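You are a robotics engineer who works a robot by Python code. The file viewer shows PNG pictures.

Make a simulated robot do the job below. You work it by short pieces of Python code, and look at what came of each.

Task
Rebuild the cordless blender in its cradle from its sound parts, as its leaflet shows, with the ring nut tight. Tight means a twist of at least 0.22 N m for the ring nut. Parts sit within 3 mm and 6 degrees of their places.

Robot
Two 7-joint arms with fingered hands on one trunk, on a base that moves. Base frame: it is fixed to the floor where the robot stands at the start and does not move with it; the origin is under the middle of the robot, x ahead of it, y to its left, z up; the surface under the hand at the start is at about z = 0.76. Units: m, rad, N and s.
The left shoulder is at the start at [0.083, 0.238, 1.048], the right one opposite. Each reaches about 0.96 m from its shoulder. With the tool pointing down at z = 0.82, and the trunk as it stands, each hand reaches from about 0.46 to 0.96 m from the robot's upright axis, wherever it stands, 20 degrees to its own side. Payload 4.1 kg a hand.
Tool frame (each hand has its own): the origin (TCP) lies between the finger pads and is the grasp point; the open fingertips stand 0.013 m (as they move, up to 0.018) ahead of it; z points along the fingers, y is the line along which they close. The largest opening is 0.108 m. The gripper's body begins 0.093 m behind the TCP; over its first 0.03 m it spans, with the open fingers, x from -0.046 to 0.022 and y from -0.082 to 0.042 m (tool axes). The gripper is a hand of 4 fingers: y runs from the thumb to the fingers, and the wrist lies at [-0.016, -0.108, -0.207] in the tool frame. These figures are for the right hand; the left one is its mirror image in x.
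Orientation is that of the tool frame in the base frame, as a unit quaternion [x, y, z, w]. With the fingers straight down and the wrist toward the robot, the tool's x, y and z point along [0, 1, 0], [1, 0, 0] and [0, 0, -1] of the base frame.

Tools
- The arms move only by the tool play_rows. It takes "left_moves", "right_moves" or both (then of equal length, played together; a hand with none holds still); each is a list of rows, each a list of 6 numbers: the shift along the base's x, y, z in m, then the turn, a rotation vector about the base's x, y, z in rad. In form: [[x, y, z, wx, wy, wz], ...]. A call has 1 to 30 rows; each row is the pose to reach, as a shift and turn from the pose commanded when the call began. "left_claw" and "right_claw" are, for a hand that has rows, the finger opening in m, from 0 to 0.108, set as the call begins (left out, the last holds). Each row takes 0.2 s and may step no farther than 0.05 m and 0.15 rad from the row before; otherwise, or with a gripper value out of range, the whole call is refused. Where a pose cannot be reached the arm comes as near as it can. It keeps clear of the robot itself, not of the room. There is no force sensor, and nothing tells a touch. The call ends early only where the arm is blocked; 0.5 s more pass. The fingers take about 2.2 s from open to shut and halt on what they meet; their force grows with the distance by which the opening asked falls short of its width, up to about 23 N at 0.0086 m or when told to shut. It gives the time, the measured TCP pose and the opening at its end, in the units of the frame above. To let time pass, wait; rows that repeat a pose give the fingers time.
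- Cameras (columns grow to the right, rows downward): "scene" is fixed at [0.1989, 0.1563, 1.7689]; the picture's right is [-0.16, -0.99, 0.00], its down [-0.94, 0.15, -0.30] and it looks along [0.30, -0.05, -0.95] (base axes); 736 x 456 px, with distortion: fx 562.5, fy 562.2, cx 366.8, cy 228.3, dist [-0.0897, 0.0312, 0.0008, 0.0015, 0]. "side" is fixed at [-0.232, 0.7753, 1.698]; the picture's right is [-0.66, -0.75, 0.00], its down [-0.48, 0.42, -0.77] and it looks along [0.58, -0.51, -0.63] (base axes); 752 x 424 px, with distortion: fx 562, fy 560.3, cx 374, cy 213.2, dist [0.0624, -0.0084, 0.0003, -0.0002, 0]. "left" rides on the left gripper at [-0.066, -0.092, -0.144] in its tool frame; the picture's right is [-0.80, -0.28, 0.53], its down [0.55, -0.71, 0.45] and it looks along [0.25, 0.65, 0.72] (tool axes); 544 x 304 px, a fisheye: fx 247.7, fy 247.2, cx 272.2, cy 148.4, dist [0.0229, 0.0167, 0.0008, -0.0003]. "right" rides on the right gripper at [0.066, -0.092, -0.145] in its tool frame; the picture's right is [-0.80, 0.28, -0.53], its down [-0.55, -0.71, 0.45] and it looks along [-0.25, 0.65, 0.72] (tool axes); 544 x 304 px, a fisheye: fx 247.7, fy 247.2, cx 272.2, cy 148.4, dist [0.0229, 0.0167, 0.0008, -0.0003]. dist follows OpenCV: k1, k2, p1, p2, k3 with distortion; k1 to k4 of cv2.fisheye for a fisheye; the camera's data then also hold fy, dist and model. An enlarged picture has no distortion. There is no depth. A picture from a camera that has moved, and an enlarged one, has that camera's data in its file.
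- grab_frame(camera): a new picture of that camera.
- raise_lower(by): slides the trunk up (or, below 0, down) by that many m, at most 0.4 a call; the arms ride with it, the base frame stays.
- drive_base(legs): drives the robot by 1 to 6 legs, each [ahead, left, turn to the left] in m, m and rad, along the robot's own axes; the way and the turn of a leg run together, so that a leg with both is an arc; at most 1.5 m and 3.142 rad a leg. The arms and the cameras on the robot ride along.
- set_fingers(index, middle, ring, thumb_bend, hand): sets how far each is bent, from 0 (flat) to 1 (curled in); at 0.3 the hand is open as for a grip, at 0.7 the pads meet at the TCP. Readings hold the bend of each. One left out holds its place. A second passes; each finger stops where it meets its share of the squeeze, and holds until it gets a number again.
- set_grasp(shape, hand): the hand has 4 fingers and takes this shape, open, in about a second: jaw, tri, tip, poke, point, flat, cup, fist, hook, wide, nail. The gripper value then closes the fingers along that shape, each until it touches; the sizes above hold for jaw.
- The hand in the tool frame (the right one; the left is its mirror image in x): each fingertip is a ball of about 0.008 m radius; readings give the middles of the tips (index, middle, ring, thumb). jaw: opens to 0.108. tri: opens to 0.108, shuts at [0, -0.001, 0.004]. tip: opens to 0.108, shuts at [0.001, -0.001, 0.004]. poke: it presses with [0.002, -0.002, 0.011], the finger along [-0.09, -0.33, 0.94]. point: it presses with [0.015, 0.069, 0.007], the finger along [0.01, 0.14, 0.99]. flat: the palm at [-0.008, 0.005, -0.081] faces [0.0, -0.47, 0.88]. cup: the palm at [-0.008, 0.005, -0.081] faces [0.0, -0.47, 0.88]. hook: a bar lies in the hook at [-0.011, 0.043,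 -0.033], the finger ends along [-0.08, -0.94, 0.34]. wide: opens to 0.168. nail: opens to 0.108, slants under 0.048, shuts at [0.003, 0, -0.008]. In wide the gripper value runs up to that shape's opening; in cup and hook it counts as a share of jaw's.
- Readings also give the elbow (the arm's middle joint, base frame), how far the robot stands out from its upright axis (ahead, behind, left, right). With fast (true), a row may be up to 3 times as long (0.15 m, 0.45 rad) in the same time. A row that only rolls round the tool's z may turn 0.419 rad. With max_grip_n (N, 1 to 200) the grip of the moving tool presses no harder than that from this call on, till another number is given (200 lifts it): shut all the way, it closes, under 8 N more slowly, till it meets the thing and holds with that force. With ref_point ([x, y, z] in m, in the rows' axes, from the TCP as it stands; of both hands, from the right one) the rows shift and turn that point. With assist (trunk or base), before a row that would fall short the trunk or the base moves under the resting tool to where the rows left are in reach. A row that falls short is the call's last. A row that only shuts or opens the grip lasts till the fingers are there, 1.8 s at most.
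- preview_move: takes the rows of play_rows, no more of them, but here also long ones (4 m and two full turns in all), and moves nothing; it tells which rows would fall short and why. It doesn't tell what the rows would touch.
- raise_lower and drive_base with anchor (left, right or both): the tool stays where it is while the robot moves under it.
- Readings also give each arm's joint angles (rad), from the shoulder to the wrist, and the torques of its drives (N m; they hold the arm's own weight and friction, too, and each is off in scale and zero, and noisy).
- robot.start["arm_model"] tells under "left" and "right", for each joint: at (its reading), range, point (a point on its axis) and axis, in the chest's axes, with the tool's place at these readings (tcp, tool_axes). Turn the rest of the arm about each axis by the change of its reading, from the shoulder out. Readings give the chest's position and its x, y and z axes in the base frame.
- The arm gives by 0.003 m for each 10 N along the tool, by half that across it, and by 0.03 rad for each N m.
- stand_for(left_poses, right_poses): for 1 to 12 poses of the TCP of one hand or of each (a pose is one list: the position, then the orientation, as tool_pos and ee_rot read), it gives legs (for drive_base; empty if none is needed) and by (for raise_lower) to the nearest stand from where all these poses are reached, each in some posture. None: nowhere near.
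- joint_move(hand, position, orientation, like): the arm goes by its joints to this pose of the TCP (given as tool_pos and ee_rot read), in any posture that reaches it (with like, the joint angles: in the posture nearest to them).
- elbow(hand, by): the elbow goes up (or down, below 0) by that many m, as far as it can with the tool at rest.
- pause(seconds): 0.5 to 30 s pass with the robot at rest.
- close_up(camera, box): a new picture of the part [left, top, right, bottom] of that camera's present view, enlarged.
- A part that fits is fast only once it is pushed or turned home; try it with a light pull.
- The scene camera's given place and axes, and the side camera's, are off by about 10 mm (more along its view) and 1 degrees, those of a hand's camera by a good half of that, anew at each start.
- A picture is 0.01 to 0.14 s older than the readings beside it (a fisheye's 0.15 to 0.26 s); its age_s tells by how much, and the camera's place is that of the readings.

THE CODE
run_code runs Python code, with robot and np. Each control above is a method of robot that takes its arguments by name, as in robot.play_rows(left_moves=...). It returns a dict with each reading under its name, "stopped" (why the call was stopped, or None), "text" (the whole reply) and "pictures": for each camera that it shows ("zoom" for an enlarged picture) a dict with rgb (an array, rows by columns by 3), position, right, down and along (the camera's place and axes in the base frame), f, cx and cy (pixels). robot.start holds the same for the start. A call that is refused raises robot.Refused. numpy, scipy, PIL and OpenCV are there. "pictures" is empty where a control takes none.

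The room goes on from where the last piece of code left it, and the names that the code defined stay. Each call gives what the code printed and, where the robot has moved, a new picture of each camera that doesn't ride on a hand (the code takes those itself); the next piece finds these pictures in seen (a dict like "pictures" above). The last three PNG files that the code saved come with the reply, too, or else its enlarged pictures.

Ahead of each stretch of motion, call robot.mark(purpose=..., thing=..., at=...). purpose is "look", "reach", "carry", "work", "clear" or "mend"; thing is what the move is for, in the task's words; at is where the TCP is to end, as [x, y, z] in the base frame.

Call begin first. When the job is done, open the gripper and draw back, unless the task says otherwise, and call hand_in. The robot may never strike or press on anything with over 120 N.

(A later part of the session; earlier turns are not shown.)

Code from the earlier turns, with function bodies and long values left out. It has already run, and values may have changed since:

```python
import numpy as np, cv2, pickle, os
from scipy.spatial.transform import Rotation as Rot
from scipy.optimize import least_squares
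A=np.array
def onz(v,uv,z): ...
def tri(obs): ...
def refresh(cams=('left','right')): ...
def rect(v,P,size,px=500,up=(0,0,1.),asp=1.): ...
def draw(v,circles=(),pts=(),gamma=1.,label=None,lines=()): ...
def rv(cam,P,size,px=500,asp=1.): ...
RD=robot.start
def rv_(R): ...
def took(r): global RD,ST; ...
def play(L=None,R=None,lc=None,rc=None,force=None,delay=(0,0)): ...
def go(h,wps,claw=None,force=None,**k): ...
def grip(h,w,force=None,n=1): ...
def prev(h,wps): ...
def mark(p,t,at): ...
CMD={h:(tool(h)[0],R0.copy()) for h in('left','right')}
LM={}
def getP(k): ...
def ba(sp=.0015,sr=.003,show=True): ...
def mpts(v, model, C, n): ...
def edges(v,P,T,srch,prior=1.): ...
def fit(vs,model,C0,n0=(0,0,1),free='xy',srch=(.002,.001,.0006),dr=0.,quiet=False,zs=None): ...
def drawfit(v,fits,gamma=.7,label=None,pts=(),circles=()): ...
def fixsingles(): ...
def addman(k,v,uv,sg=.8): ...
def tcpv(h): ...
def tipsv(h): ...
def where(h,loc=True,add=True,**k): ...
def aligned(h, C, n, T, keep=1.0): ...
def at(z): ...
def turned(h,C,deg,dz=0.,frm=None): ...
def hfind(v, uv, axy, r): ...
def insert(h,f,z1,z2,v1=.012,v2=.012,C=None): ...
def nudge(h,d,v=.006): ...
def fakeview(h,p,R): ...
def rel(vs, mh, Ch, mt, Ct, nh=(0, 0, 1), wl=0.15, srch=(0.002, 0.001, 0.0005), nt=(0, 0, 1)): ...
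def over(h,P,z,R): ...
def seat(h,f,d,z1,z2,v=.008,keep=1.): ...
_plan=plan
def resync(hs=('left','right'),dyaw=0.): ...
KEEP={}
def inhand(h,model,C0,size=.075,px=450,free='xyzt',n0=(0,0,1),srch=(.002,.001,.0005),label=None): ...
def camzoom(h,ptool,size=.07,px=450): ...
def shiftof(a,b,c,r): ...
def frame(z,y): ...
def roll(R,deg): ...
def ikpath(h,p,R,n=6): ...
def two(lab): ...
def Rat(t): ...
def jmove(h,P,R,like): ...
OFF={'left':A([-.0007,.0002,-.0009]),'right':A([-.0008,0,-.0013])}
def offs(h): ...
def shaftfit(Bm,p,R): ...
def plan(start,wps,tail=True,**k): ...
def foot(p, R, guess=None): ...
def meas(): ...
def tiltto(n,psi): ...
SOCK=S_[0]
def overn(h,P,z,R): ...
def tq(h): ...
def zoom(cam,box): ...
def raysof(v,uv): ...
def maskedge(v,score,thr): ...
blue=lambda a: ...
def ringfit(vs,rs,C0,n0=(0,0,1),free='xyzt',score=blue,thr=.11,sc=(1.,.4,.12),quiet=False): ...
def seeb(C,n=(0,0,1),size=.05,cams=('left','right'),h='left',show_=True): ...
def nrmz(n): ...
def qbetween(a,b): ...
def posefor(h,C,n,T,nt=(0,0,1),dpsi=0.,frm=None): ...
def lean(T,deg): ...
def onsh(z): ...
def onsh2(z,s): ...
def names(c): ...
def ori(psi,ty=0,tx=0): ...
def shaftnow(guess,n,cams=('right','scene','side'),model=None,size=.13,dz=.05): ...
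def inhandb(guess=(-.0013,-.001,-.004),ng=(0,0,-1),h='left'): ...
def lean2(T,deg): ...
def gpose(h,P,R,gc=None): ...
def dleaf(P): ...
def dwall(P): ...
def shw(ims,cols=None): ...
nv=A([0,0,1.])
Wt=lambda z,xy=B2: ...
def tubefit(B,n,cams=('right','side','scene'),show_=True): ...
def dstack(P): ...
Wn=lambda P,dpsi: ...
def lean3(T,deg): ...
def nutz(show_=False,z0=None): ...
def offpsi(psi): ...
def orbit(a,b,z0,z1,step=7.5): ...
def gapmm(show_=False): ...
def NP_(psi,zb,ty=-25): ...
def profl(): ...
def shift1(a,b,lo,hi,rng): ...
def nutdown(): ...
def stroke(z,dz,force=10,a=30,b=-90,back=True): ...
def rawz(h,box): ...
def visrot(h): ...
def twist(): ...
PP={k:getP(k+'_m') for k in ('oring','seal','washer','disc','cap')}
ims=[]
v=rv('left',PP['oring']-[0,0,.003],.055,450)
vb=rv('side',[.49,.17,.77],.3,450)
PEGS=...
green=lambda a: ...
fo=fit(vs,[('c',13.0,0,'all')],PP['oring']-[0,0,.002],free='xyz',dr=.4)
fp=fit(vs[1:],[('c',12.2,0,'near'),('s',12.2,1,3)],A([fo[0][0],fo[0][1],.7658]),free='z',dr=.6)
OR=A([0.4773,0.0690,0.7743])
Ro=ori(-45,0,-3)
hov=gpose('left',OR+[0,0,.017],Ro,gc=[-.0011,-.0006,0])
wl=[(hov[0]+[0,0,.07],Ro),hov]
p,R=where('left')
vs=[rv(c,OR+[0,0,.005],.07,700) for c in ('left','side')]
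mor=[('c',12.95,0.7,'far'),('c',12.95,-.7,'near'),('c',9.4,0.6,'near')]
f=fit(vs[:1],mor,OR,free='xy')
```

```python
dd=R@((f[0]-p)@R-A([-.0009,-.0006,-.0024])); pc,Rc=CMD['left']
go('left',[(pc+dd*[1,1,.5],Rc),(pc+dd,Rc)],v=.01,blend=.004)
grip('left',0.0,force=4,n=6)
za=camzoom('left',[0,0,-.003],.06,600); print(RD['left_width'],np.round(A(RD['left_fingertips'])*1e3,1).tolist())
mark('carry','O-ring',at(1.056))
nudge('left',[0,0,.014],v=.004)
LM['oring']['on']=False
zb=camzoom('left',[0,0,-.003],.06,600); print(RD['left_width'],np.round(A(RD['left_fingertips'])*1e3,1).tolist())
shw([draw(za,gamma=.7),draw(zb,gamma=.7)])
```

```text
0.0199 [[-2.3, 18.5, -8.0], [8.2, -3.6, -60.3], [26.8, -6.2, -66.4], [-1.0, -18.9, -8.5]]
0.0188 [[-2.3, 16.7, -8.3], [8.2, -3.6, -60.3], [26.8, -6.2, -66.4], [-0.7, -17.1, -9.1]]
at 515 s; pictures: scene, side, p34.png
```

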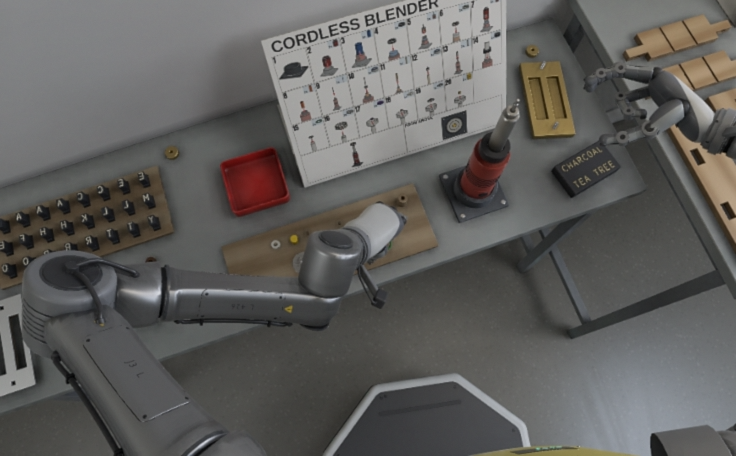

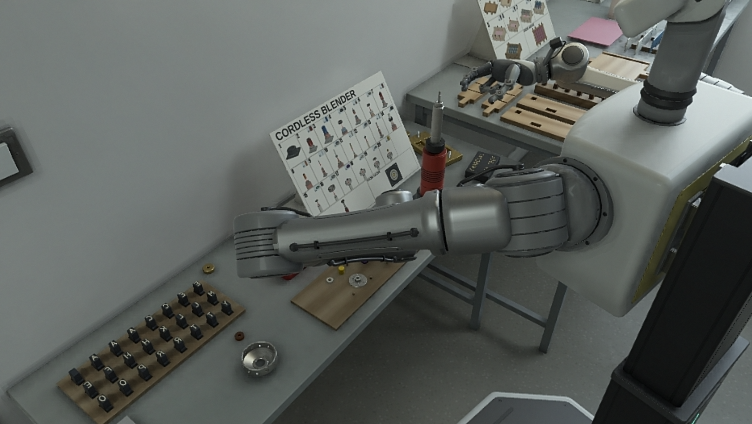

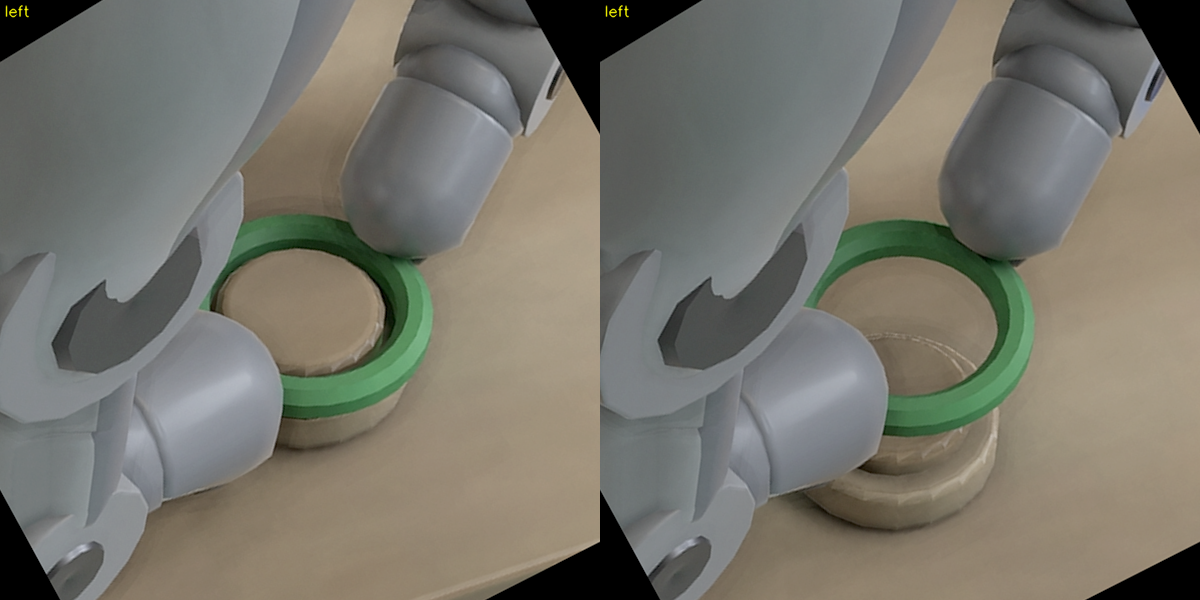

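```python
def torusfit(vs,C0,n0,Rm=11.12,rm=1.92,free='xyzt',score=green,thr=.06,sc=(.8,.3,.12),quiet=False):
    C0=A(C0,float); n0=nrmz(n0); RY=[raysof(v,maskedge(v,score,thr)[::2]) for v in vs]; th=np.linspace(0,2*np.pi,240,endpoint=False)
    def geo(x):
        return C0+A([x[0]*('x' in free),x[1]*('y' in free),x[2]*('z' in free)])*1e-3,nrmz(n0+A([x[3],x[4],0])*.05*('t' in free))
    def rs_(x):
        C,n=geo(x); a=nrmz(np.cross(n,[1,0,0])); b=np.cross(n,a); Q=C+Rm*1e-3*(np.cos(th)[:,None]*a+np.sin(th)[:,None]*b); o=[]
        for p,d in RY:
            W=Q-p; t=d@W.T; o.append(np.sqrt(np.maximum(((W**2).sum(1)[None]-t**2).min(1),0))*1e3-rm)
        return np.r_[np.concatenate(o),x*1e-3]
    x=np.zeros(5)
    for s in sc: x=least_squares(rs_,x,loss='cauchy',f_scale=s,diff_step=None,x_scale=1.).x
    C,n=geo(x); e=rs_(x)
    if not quiet: print('torus',np.round(C,4),'tilt',np.round(np.degrees(n[:2]),1),'inl %d/%d'%((np.abs(e)<.2).sum(),len(e)))
    return C,n,[('c',Rm,0,'all')]
def inhando(g=(-.001,-.0006,-.0015),ng=(0,0,-1)):
    refresh(['left']); p,R=tcpv('left'); C=p+R@A(g); v=rv('left',C,.045,600); f=torusfit([v],C,R@A(ng,float))
    print('in tool',np.round((f[0]-p)@R*1e3,2),'n tool deg',np.round(np.degrees((f[1]@R)[:2]),1),RD['left_width']); return ((f[0]-p)@R,f[1]@R),f,v
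I0,f,v0=inhando()
took(robot.pause(seconds=1.0))
I1,f,v1=inhando(*I0)
shw([drawfit(v1,[f])])
```

```text
torus [0.4767 0.0699 0.7874] tilt [-3.8  1.5] inl 330/421
in tool [-1.66 -1.54 -1.87] n tool deg [-1.5 -0.5] 0.0188
torus [0.4769 0.07   0.7871] tilt [-3.8  1.4] inl 327/413
in tool [-1.54 -1.36 -1.66] n tool deg [-1.6 -0.5] 0.0186
at 516 s; pictures: scene, side, p35.png
```

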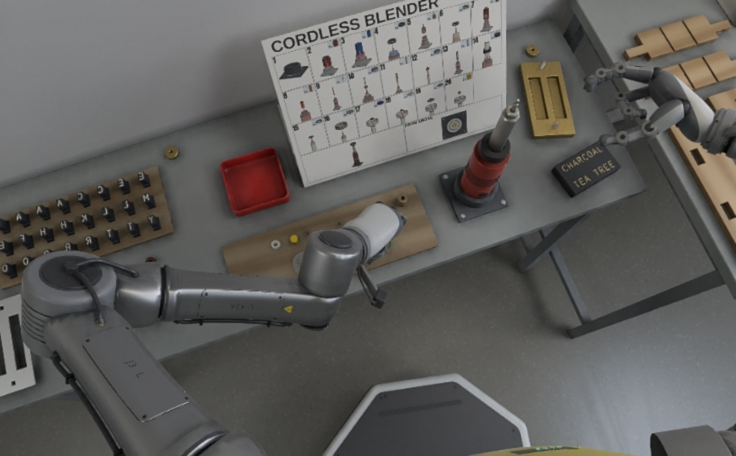

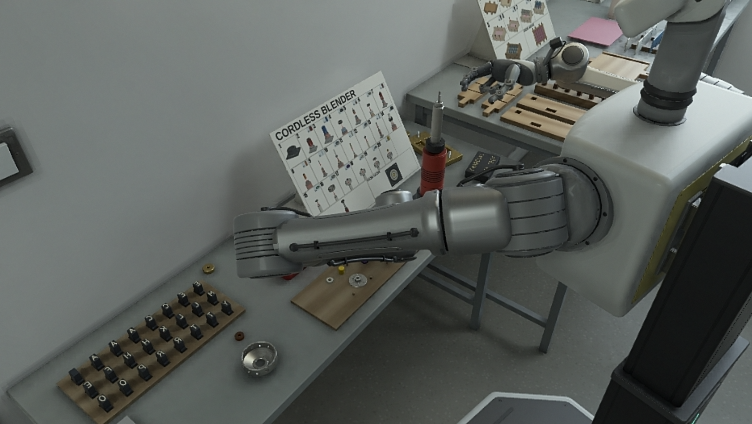

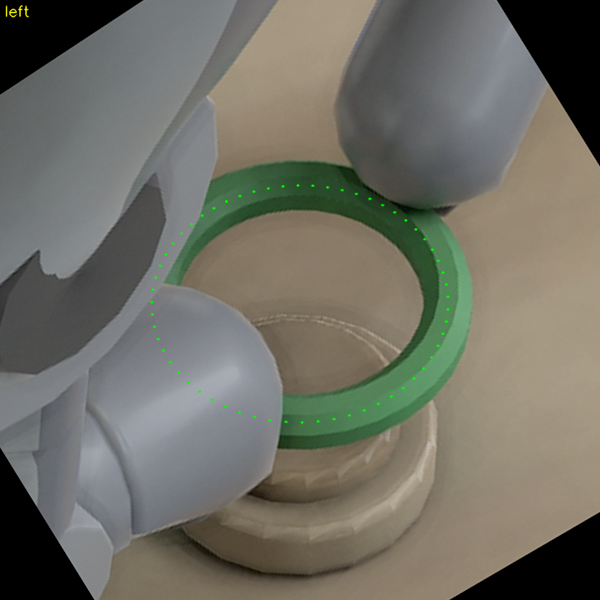

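```python
refresh(['right','scene','side']); where('right')
Bt_,nt_,Tt=None,None,None
vt=[rv(c,at(1.0637),.04,600) for c in ('side','scene','right')]
mneck=[('c',8.9,-.55,'far'),('c',4.35,0,'near'),('s',9,-8,-1.5),('s',12.5,-18,-12)]
ft=fit(vt,mneck,at(1.0637),free='xyz'); TT=ft[0]
vt2=[rv(c,at(1.082),.04,600) for c in ('side','scene','right')]
ftip=fit(vt2,[('s',2.3,-9.5,-1.5),('s',2.9,-24,-13)],at(1.0923),free='xy'); TIP=ftip[0]
shw([drawfit(v,[ft]) for v in vt]+[drawfit(v,[ftip],pts=[TIP]) for v in vt2])
AXY=TT[:2].copy()
def carryto(I,T,nt=(0,0,1),dpsi=0.,h='left'):
    pc,Rc=CMD[h]; return posefor(h,pc+offs(h)+Rc@I[0],Rc@I[1],T,nt,dpsi)
pc,Rc=CMD['left']
wps=[(pc+[0,0,.07],Rc),carryto(I1,[0.535,-0.03,1.09]),carryto(I1,at(1.125)+[-.004,.02,0]),carryto(I1,at(1.108)),carryto(I1,at(1.0745))]
prev('left',wps); L=plan(CMD['left'],wps,v=.026,blend=.018)
print([np.round(x[0]+x[1]@I1[0]+offs('left')-at(0),3).tolist() for x in L[-10:]])
```

```text
locate ('right', 195) n 24 in 24 med 0.41 corr mm [ 0.4 -0.8  0.1] deg [-0.02  0.02 -0.05] sd mm [0.43 0.24 0.51]
right vis [ 0.5605 -0.2538  1.0481] vis-cmd [-1.5  1.2 -1.9] [-0.06  0.7   0.14] read-cmd [-1.7  1.7 -0.3] [-0.04  0.65  0.09] w 0.0753
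fit [ 0.5672 -0.1185  1.0637] tilt deg [-0. -0.] ['side 87%', 'scene 74%', 'right 85%'] 
fit [ 0.5673 -0.1184  1.0923] tilt deg [0. 0.] ['side 70%', 'scene 92%', 'right 80%'] 
every row is in reach
left fingertips at the last pose, as now bent (base frame): [[0.58, -0.132, 1.081], [0.575, -0.109, 1.133], [0.586, -0.094, 1.139], [0.557, -0.107, 1.082]]
[[-0.036, 0.095, 1.075], [-0.029, 0.08, 1.094], [-0.02, 0.059, 1.105], [-0.011, 0.038, 1.116], [-0.003, 0.016, 1.121], [0.0, 0.0, 1.102], [0.0, -0.0, 1.083], [0.0, -0.0, 1.075], [0.0, -0.0, 1.075], [0.0, -0.0, 1.074]]
at 516 s; pictures: scene, side, p36.png
```

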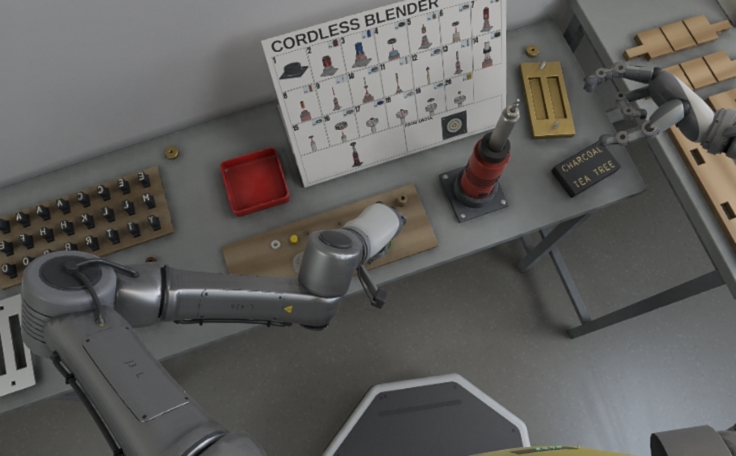

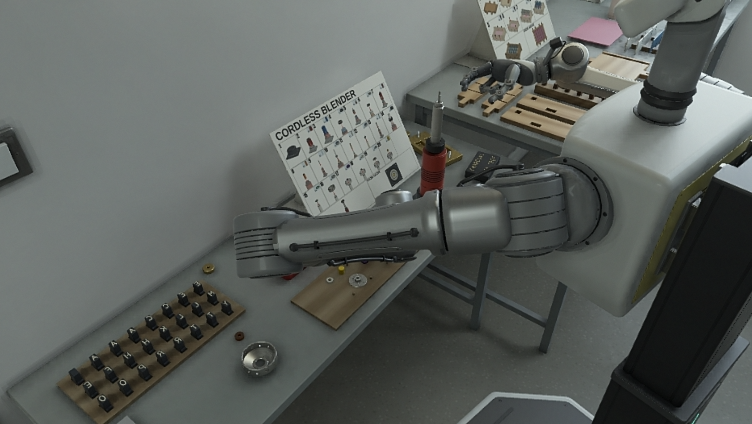

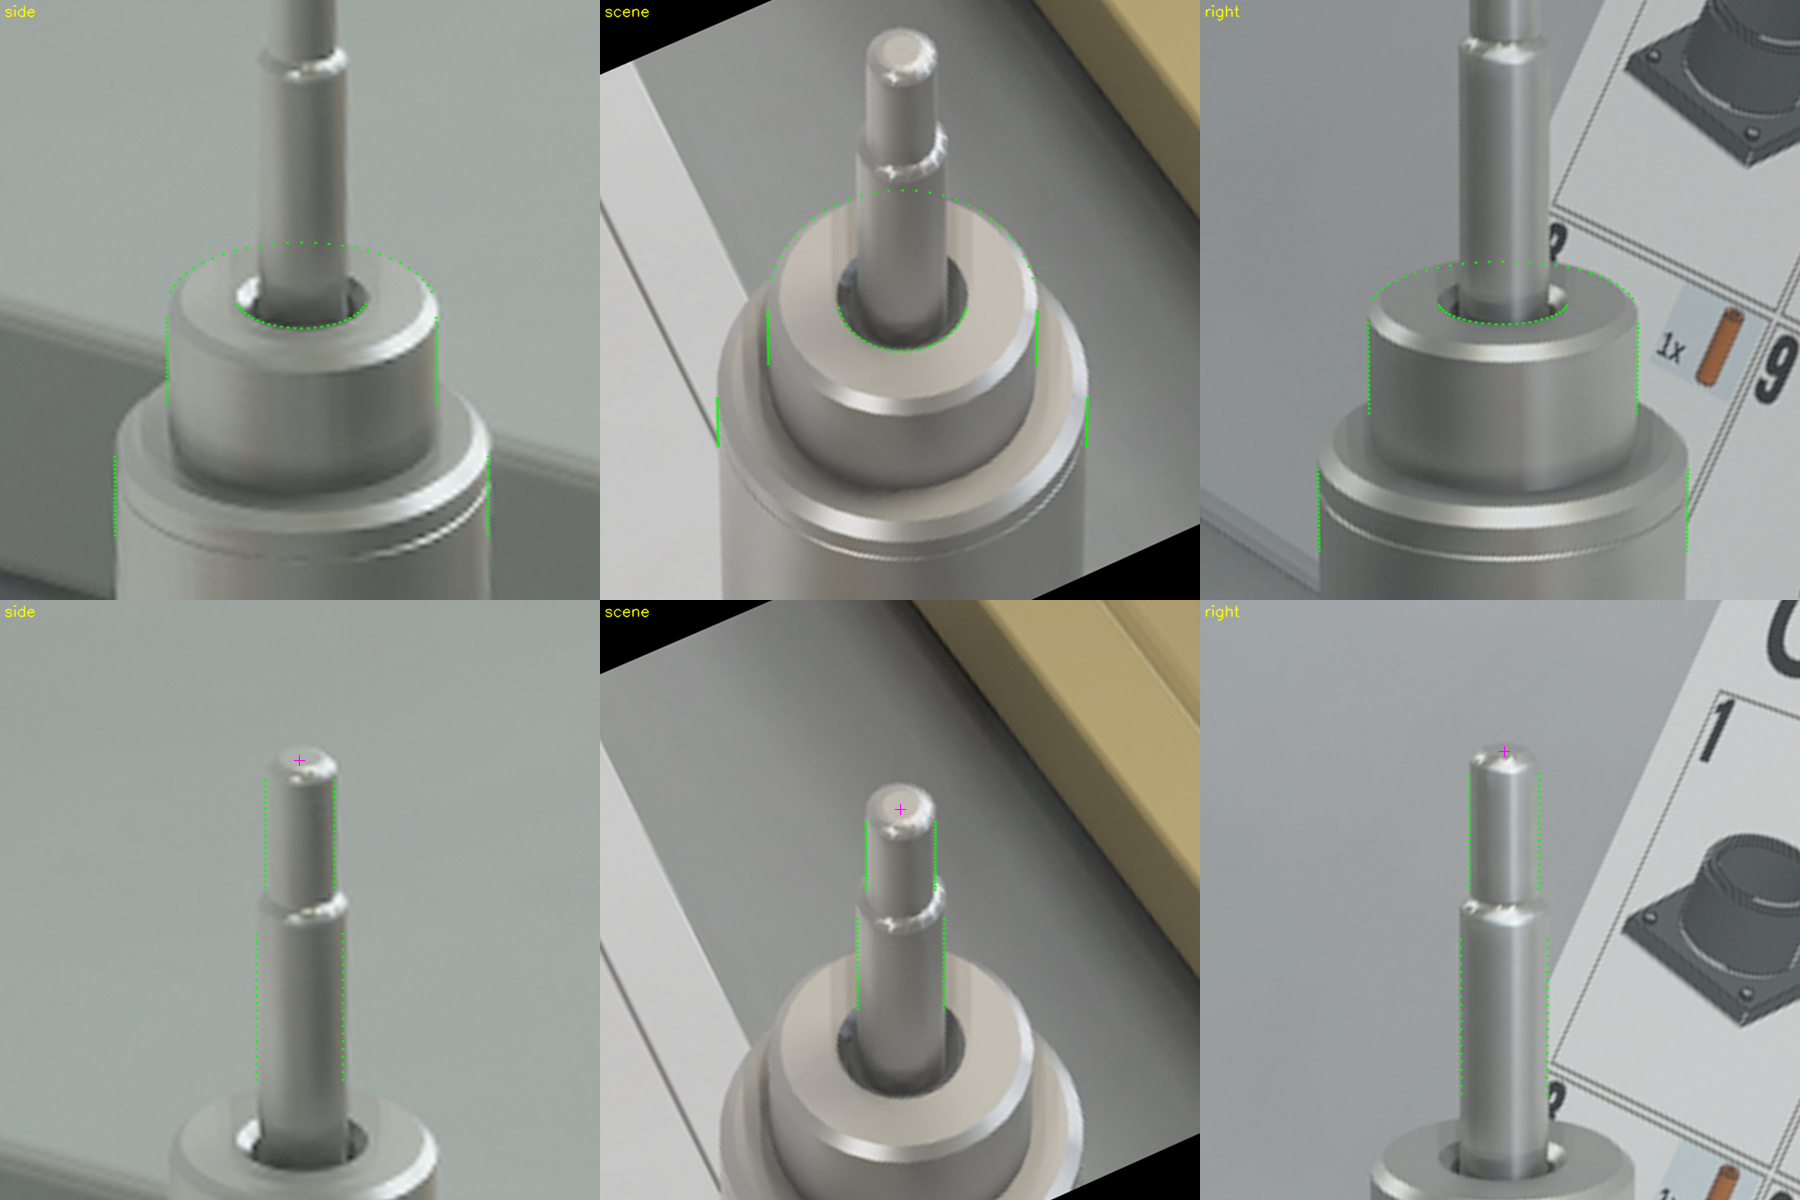

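```python
def plan2(start,wps,v=.032,blend=.02,k=.33,v0=.004,vend=.001,rw=.27):
    D=[start]+_plan(start,wps,v=.0012,w=.0045,blend=blend)
    s=np.r_[0,np.cumsum([max(np.linalg.norm(D[i+1][0]-D[i][0]),rw*np.linalg.norm(rv_(D[i+1][1]@D[i][1].T))) for i in range(len(D)-1)])]
    out=[]; x=0.; vv=0.
    while s[-1]-x>1e-5:
        vv=min(v,vv*1.6+v0,k*(s[-1]-x)+vend); x=min(x+vv,s[-1])
        i=min(np.searchsorted(s,x),len(D)-1); t=(x-s[i-1])/max(s[i]-s[i-1],1e-9)
        out.append((D[i-1][0]+t*(D[i][0]-D[i-1][0]),Rot.from_rotvec(t*rv_(D[i][1]@D[i-1][1].T)).as_matrix()@D[i-1][1]))
    out[-1]=wps[-1]
    return out+[wps[-1]]
L=plan2(CMD['left'],wps,blend=.018); print(len(L),[np.round(x[0]+x[1]@I1[0]+offs('left')-at(0),3).tolist() for x in L[-14:]])
play(L)
refresh(['left','right','scene','side']); p,R=where('left')
vs=[rv(c,at(1.072),.06,600) for c in ('left','right','side')]
f=torusfit(vs[:2],p+R@I1[0],R@I1[1]); print('in tool',np.round((f[0]-p)@R*1e3,2),np.round(np.degrees((f[1]@R)[:2]),1),RD['left_width'])
ft=fit(vs[:2],mneck,TT,free='xyz')
shw([drawfit(v,[f,ft]) for v in vs])
```

```text
24 [[-0.041, 0.103, 1.056], [-0.033, 0.09, 1.085], [-0.023, 0.066, 1.102], [-0.012, 0.039, 1.115], [-0.003, 0.015, 1.121], [-0.0, 0.002, 1.108], [0.0, -0.0, 1.096], [0.0, -0.0, 1.088], [0.0, -0.0, 1.083], [0.0, -0.0, 1.079], [0.0, -0.0, 1.076], [0.0, -0.0, 1.075], [0.0, -0.0, 1.074], [0.0, -0.0, 1.074]]
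locate ('left', 196) n 15 in 15 med 0.26 corr mm [ 1.  -0.8  0.1] deg [ 0.04 -0.02  0.24] sd mm [0.71 0.45 0.33]
left vis [ 0.5701 -0.1187  1.0721] vis-cmd [-0.1  0.3 -1.6] [-0.02 -0.41 -0.52] read-cmd [-1.5  1.4 -1.2] [-0.27 -0.39 -0.62] w 0.0191
torus [ 0.5685 -0.1189  1.0733] tilt [-1.5 -0.7] inl 302/818
in tool [-1.27 -0.95 -1.2 ] [-2.8 -0.8] 0.0191
fit [ 0.567  -0.1167  1.0634] tilt deg [-0. -0.] ['left 36%', 'right 86%']
at 521 s; pictures: scene, side, p37.png
```

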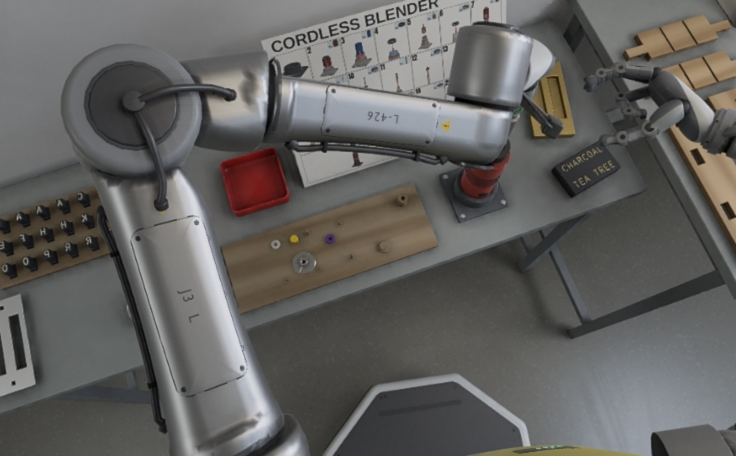

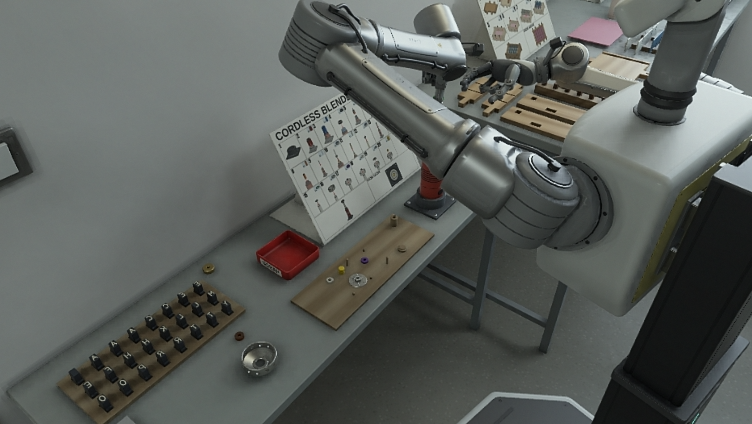

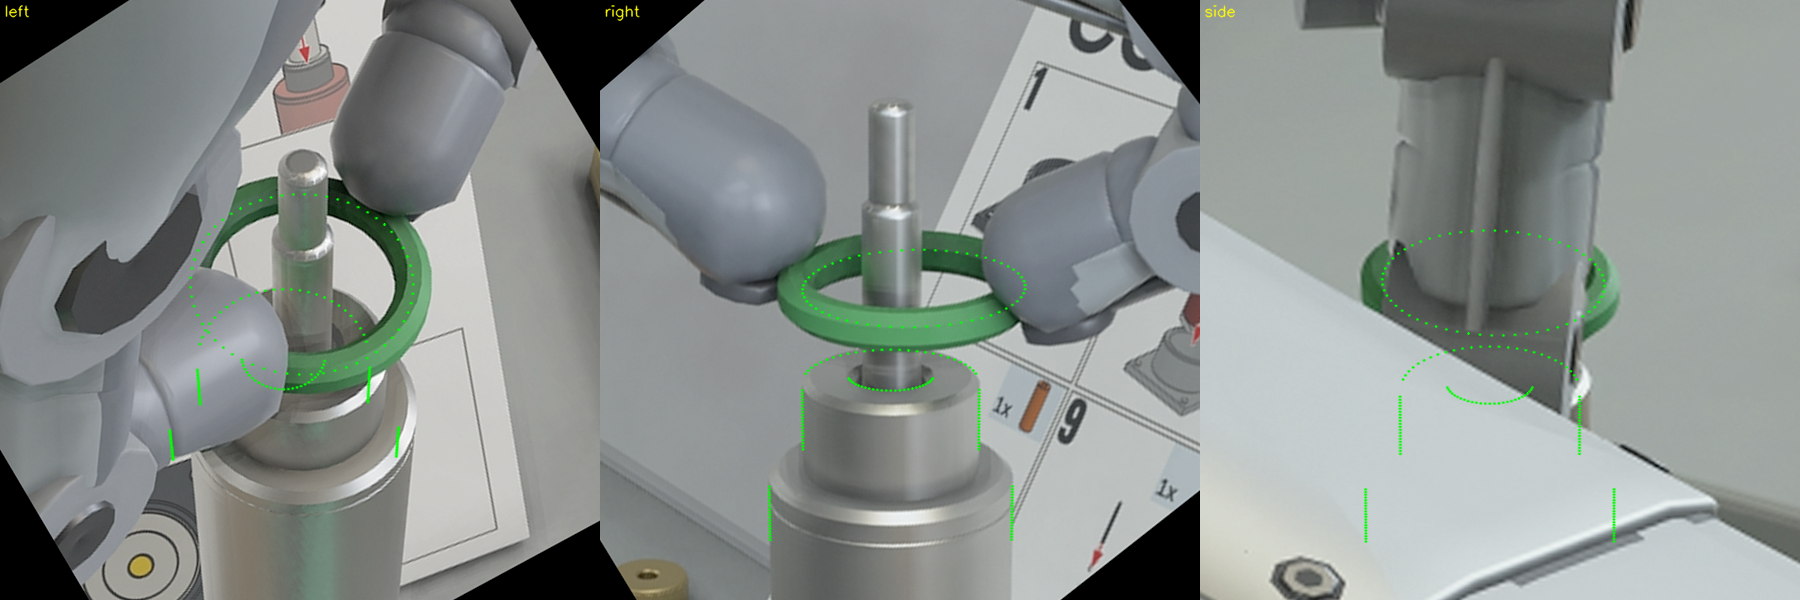

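```python
C=A([AXY[0]+.0018,AXY[1]-.0001,f[0][2]])
w1=posefor('left',C,f[1],at(1.069),nv); w2=posefor('left',C,f[1],at(1.0568),nv)
t0=tq('left'); go('left',[w1,w2],v=.003,blend=.001); print('dtq',np.round(tq('left')-t0,2))
refresh(['left','right','scene','side']); p,R=where('left')
vs=[rv(c,at(1.066),.07,600) for c in ('left','right','scene')]
f=torusfit(vs[:2],at(1.0568),nv); print('in tool',np.round((f[0]-p)@R*1e3,2),np.round(np.degrees((f[1]@R)[:2]),1),RD['left_width'])
shw([drawfit(v,[f]) for v in vs])
```

```text
dtq [-1.67 -1.28 -2.7  -0.39  0.51 -0.38 -0.06]
locate ('left', 197) n 14 in 14 med 0.28 corr mm [-0.3 -0.4  0.8] deg [0.02 0.03 0.11] sd mm [0.71 0.45 0.34]
left vis [ 0.567  -0.1207  1.0605] vis-cmd [-1.4 -1.8  3.3] [-0.52 -0.32 -0.47] read-cmd [-1.8 -0.4 -0.7] [-0.4  -0.37 -0.83] w 0.0163
torus [ 0.5646 -0.115   1.0563] tilt [12.2 -3.6] inl 79/437
in tool [ 2.56 -5.75  4.07] [ 3.  10.7] 0.0163
at 525 s; pictures: scene, side, p38.png
```

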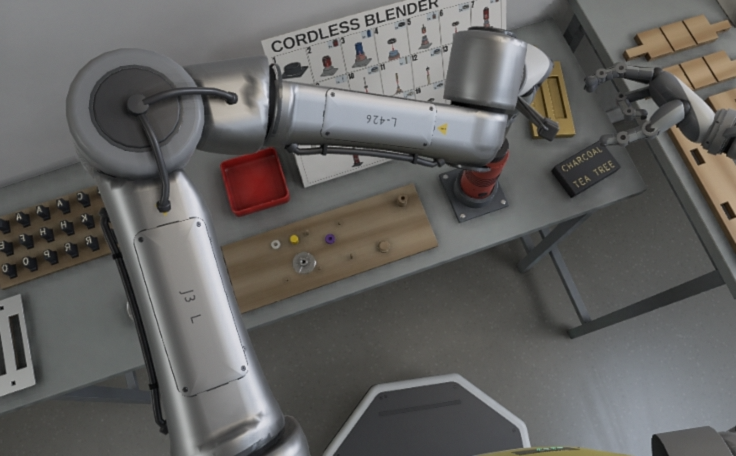

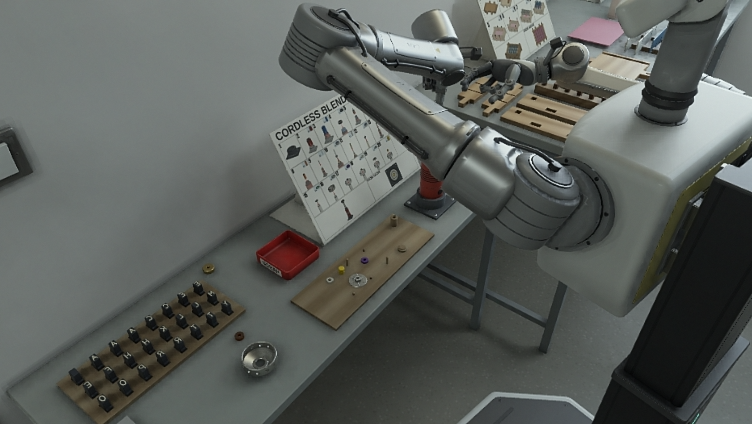

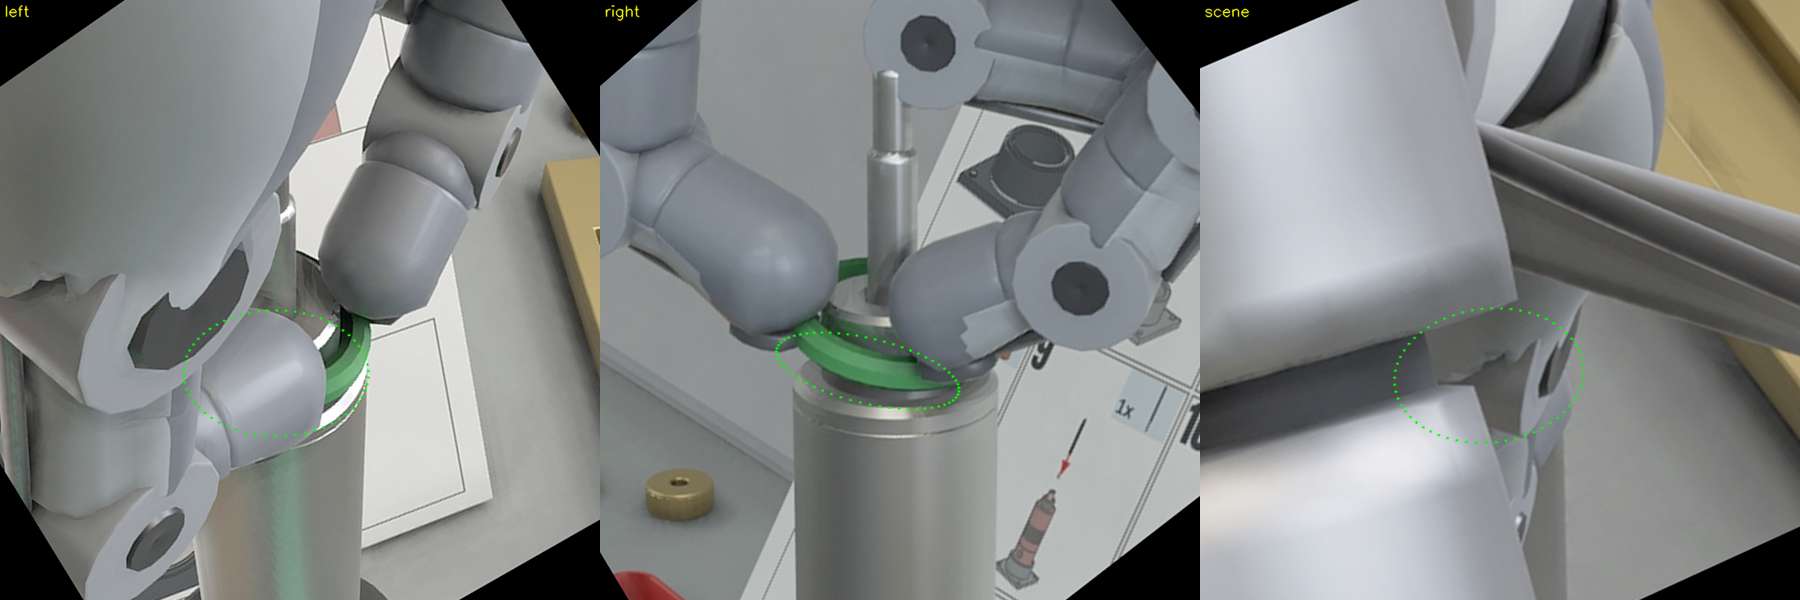

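```python
mark('mend','O-ring',CMD['left'][0]+[0,0,.005])
t0=tq('left'); nudge('left',[0,0,.005],v=.003); print('dtq',np.round(tq('left')-t0,2))
refresh(['left','right','scene','side']); p,R=where('left'); where('right')
vs=[rv(c,at(1.064),.05,600) for c in ('left','right','side')]
f=torusfit(vs[:2],at(1.062),(.25,0,1),sc=(1.5,.8,.3,.12)); print('in tool',np.round((f[0]-p)@R*1e3,2),np.round(np.degrees((f[1]@R)[:2]),1),RD['left_width'])
shw([drawfit(v,[f,(TT,nv,mneck)]) for v in vs])
```

```text
dtq [ 2.    0.86  1.77 -1.13 -0.32  0.08 -0.01]
locate ('left', 198) n 14 in 14 med 0.30 corr mm [-0.9  0.3  0.7] deg [ 0.11 -0.13  0.1 ] sd mm [0.73 0.44 0.35]
left vis [ 0.567  -0.119   1.0612] vis-cmd [-1.4 -0.1 -0.9] [-0.11 -0.2  -0.54] read-cmd [-1.4 -0.3  0.2] [-0.22 -0.17 -0.73] w 0.0049
locate ('right', 198) n 23 in 23 med 0.39 corr mm [-0.3 -3.1 -0.5] deg [ 0.12  0.   -0.03] sd mm [0.44 0.27 0.55]
right vis [ 0.5603 -0.2543  1.0479] vis-cmd [-1.7  0.7 -2.1] [0.03 0.65 0.15] read-cmd [-1.8  1.5 -0.2] [-0.02  0.54  0.11] w 0.0753
torus [ 0.5694 -0.115   1.0607] tilt [ 13.4 -10.2] inl 135/358
in tool [ 4.48 -1.21  0.33] [-0.5 15.9] 0.0049
at 527 s; pictures: scene, side, p39.png
```

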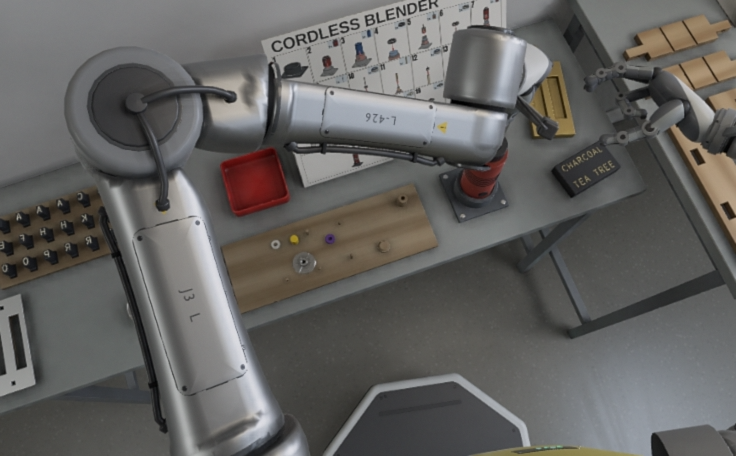

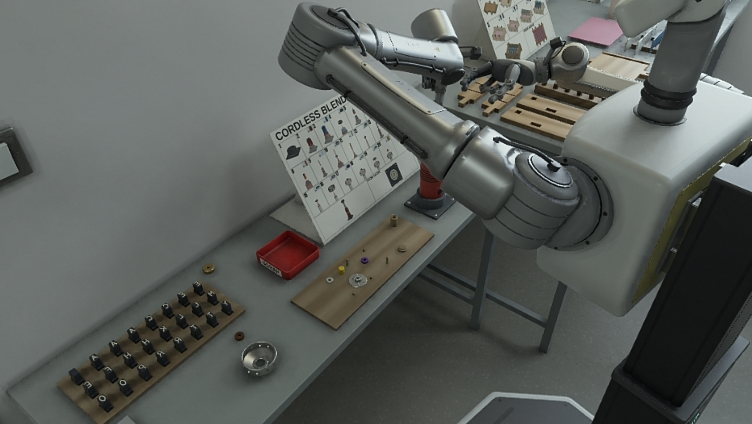

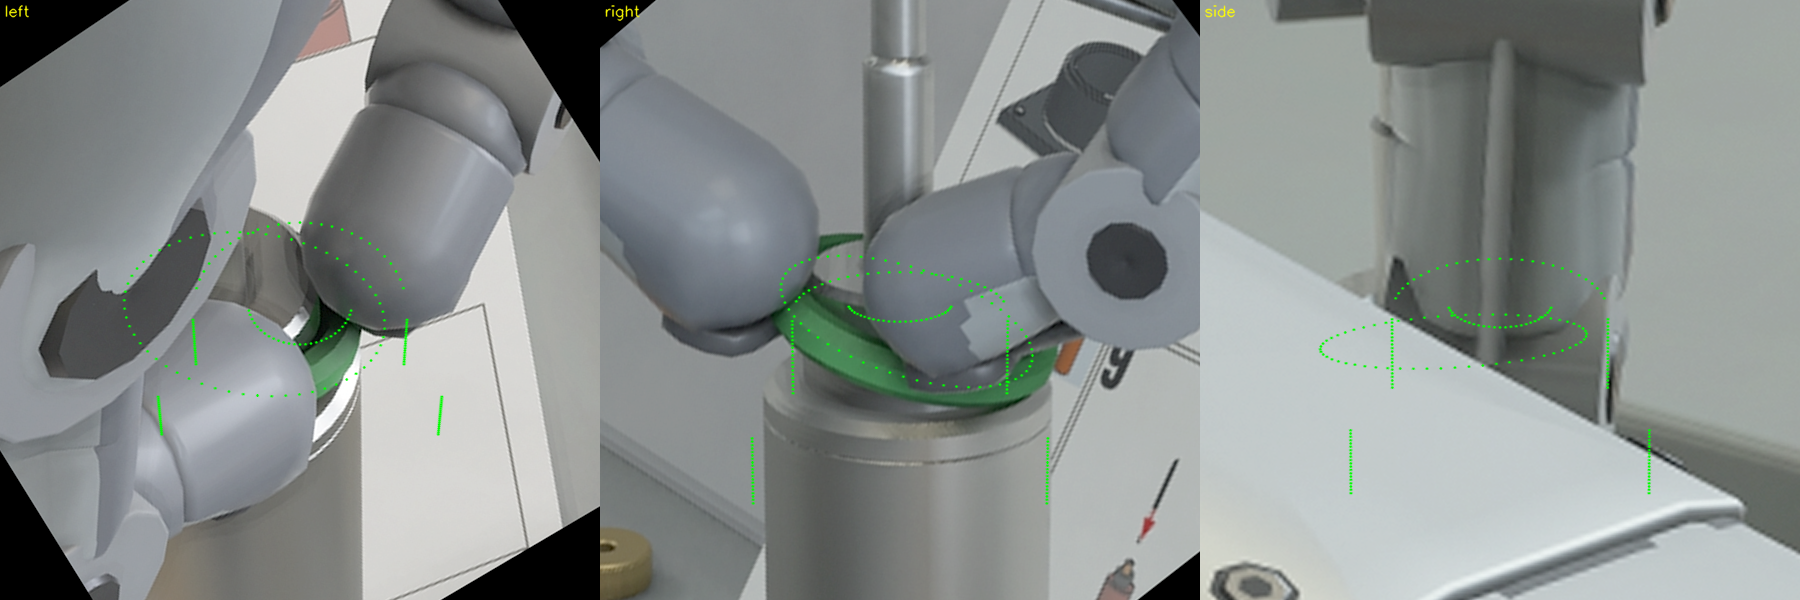

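```python
grip('left',0.036,n=4)
refresh(['left','right','scene','side']); p,R=where('left')
vs=[rv(c,at(1.062),.05,600) for c in ('left','right','side')]
ft=fit(vs[:2],[('s',12.5,-30,-14),('s',2.9,4,15)],TT,free='xy',srch=(.003,.001,.0005))
f=torusfit(vs[:2],at(1.059),(.1,0,1),sc=(1.5,.8,.3,.12))
shw([drawfit(v,[f,ft]) for v in vs])
```

```text
locate ('left', 199) n 12 in 12 med 0.26 corr mm [-0.8  0.5  0.6] deg [ 0.09 -0.16  0.08] sd mm [0.86 0.46 0.42]
left vis [ 0.5674 -0.1188  1.061 ] vis-cmd [-0.9  0.1 -1.2] [-0.18 -0.31 -0.55] read-cmd [-1.1 -0.2 -0.1] [-0.28 -0.32 -0.62] w 0.0366
fit [ 0.566  -0.119   1.0637] tilt deg [ 0. -0.] ['left 80%', 'right 76%'] 
torus [ 0.5671 -0.1195  1.0551] tilt [-4.5 -0.4] inl 284/785
at 528 s; pictures: scene, side, p40.png
```

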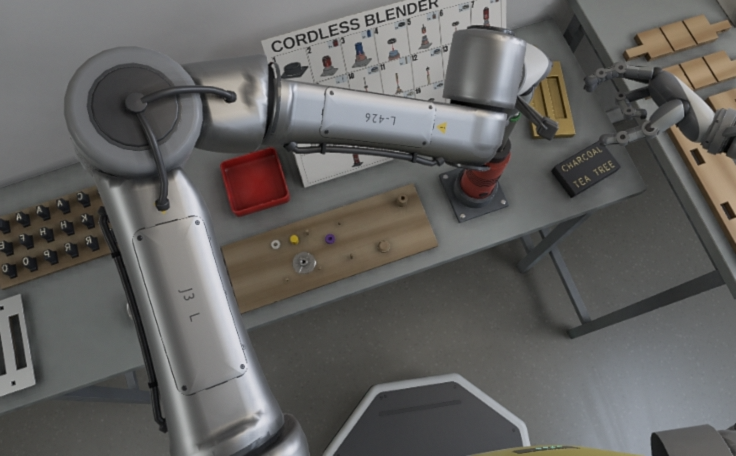

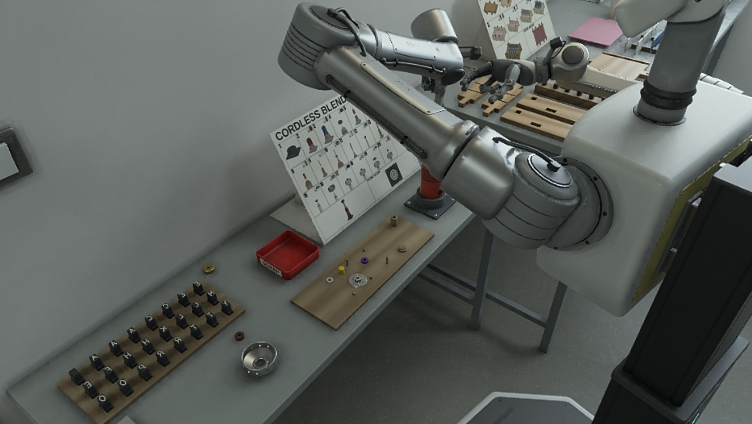

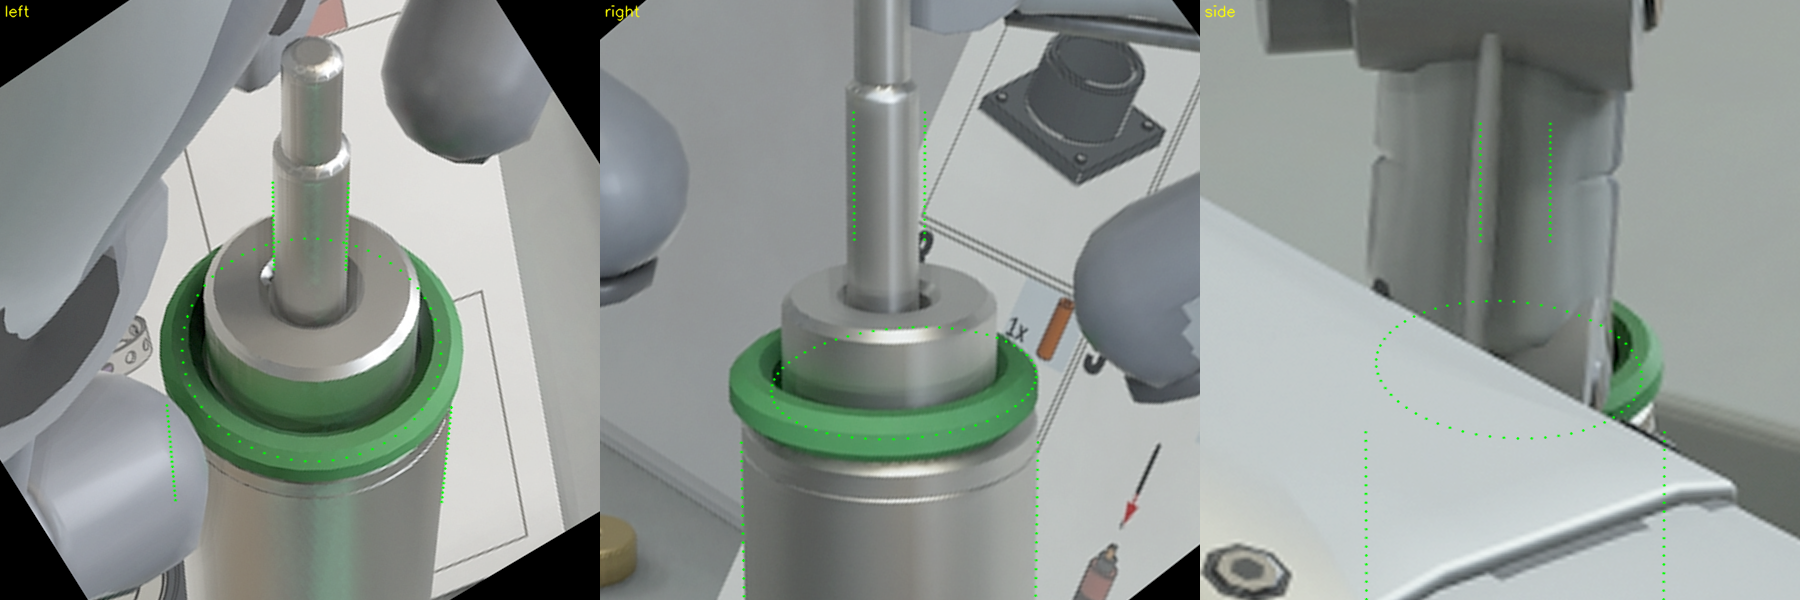

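```python
print(type(KEEP['guard']), [ (v['cam'],v['rgb'].shape) for v in (KEEP['guard'] if isinstance(KEEP['guard'],list) else KEEP['guard'].values())])
kv=KEEP['guard'] if isinstance(KEEP['guard'],list) else list(KEEP['guard'].values())
GU=A([0.423,0.500,0.7595])
vg=[rect(v,GU+[0,0,.015],.095,800) for v in kv]+[rv('side',GU+[0,0,.015],.095,800)]
shw([draw(v,gamma=.8,circles=[(GU+[0,0,.028],.0335)]) for v in vg])
```

```text
<class 'list'> [('scene', (600, 600, 3)), ('side', (600, 600, 3))]
at 528 s; pictures: p41.png
```

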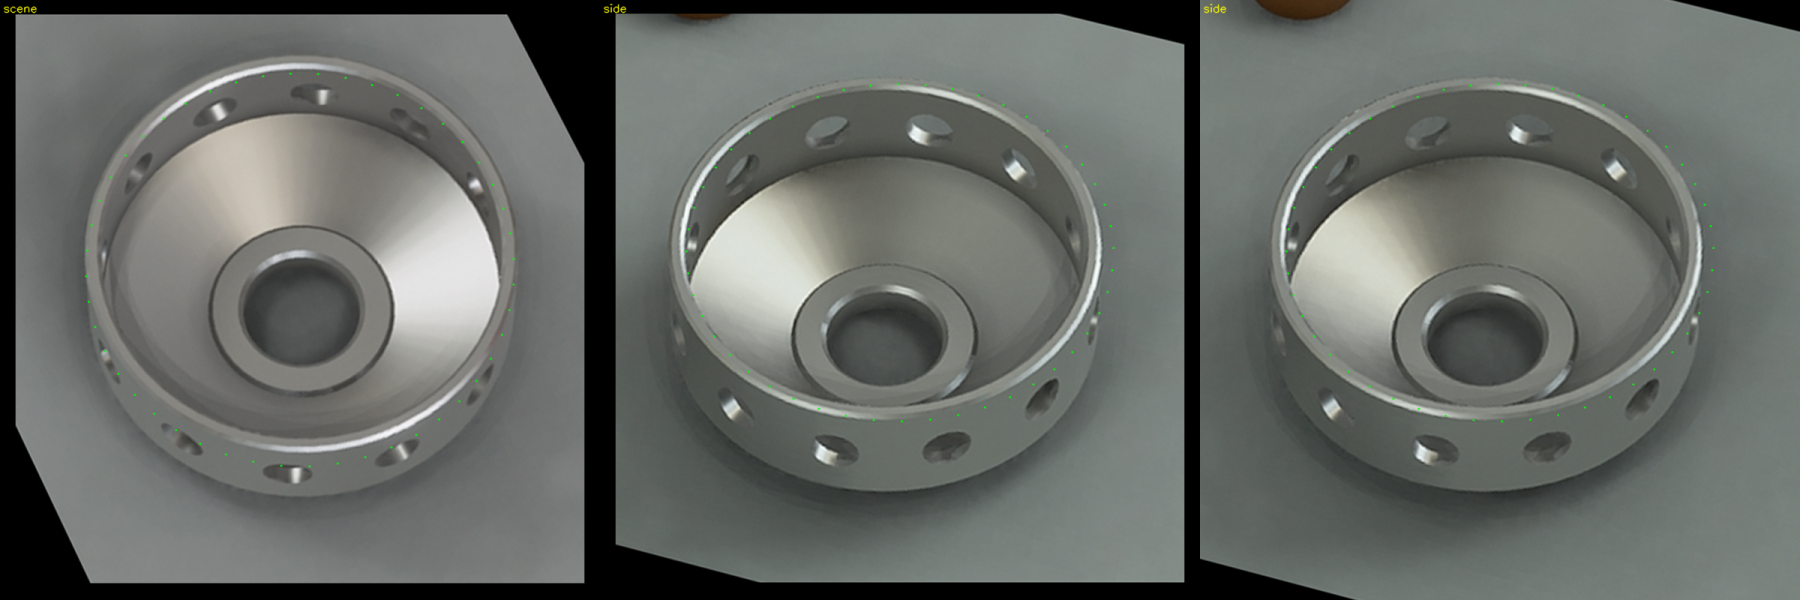

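```python
vs=[vg[0],vg[2]]
c0=tri([(vs[0],(300*4/3,255*4/3)),(vs[1],(286*4/3,248*4/3))]); print(c0)
fr=fit(vs,[('c',33.7,0,'far')],c0[0],free='xyz',dr=.5,srch=(.001,.0005))
c1=tri([(vs[0],(302*4/3,310*4/3)),(vs[1],(286*4/3,339*4/3))]); print(c1)
fh=fit(vs,[('c',14.9,0,'far'),('c',10.3,0,'all')],c1[0],free='xyz',dr=.6,srch=(.001,.0005))
fb=fit(vs,[('c',34,0,'near')],A([*fh[0][:2],0.775]),free='z',srch=(.003,.001,.0005))
fi=fit(vs,[('c',9.5,0,'far')],A([*fh[0][:2],0.7598]),free='z',dr=.3,srch=(.001,.0005))
shw([drawfit(v,[fr,fh,fb,fi]) for v in vs])
```

```text
(array([0.4242, 0.5018, 0.7873]), [7.481872023929317e-06, 7.481872023808304e-06])
fit [0.424  0.5015 0.7864] tilt deg [0. 0.] ['scene 59%', 'side 77%'] r [33.98]
(array([0.4246, 0.502 , 0.7636]), [0.00032003478019737125, 0.00032003478019750596])
fit [0.4245 0.502  0.7635] tilt deg [-0.  0.] ['scene 93%', 'side 93%'] r [15.03  9.42]
fit [0.4245 0.502  0.7691] tilt deg [-0.  0.] ['scene 51%', 'side 96%'] 
fit [0.4245 0.502  0.7592] tilt deg [0. 0.] ['scene 62%', 'side 66%'] r [10.26]
at 528 s; pictures: p42.png
```

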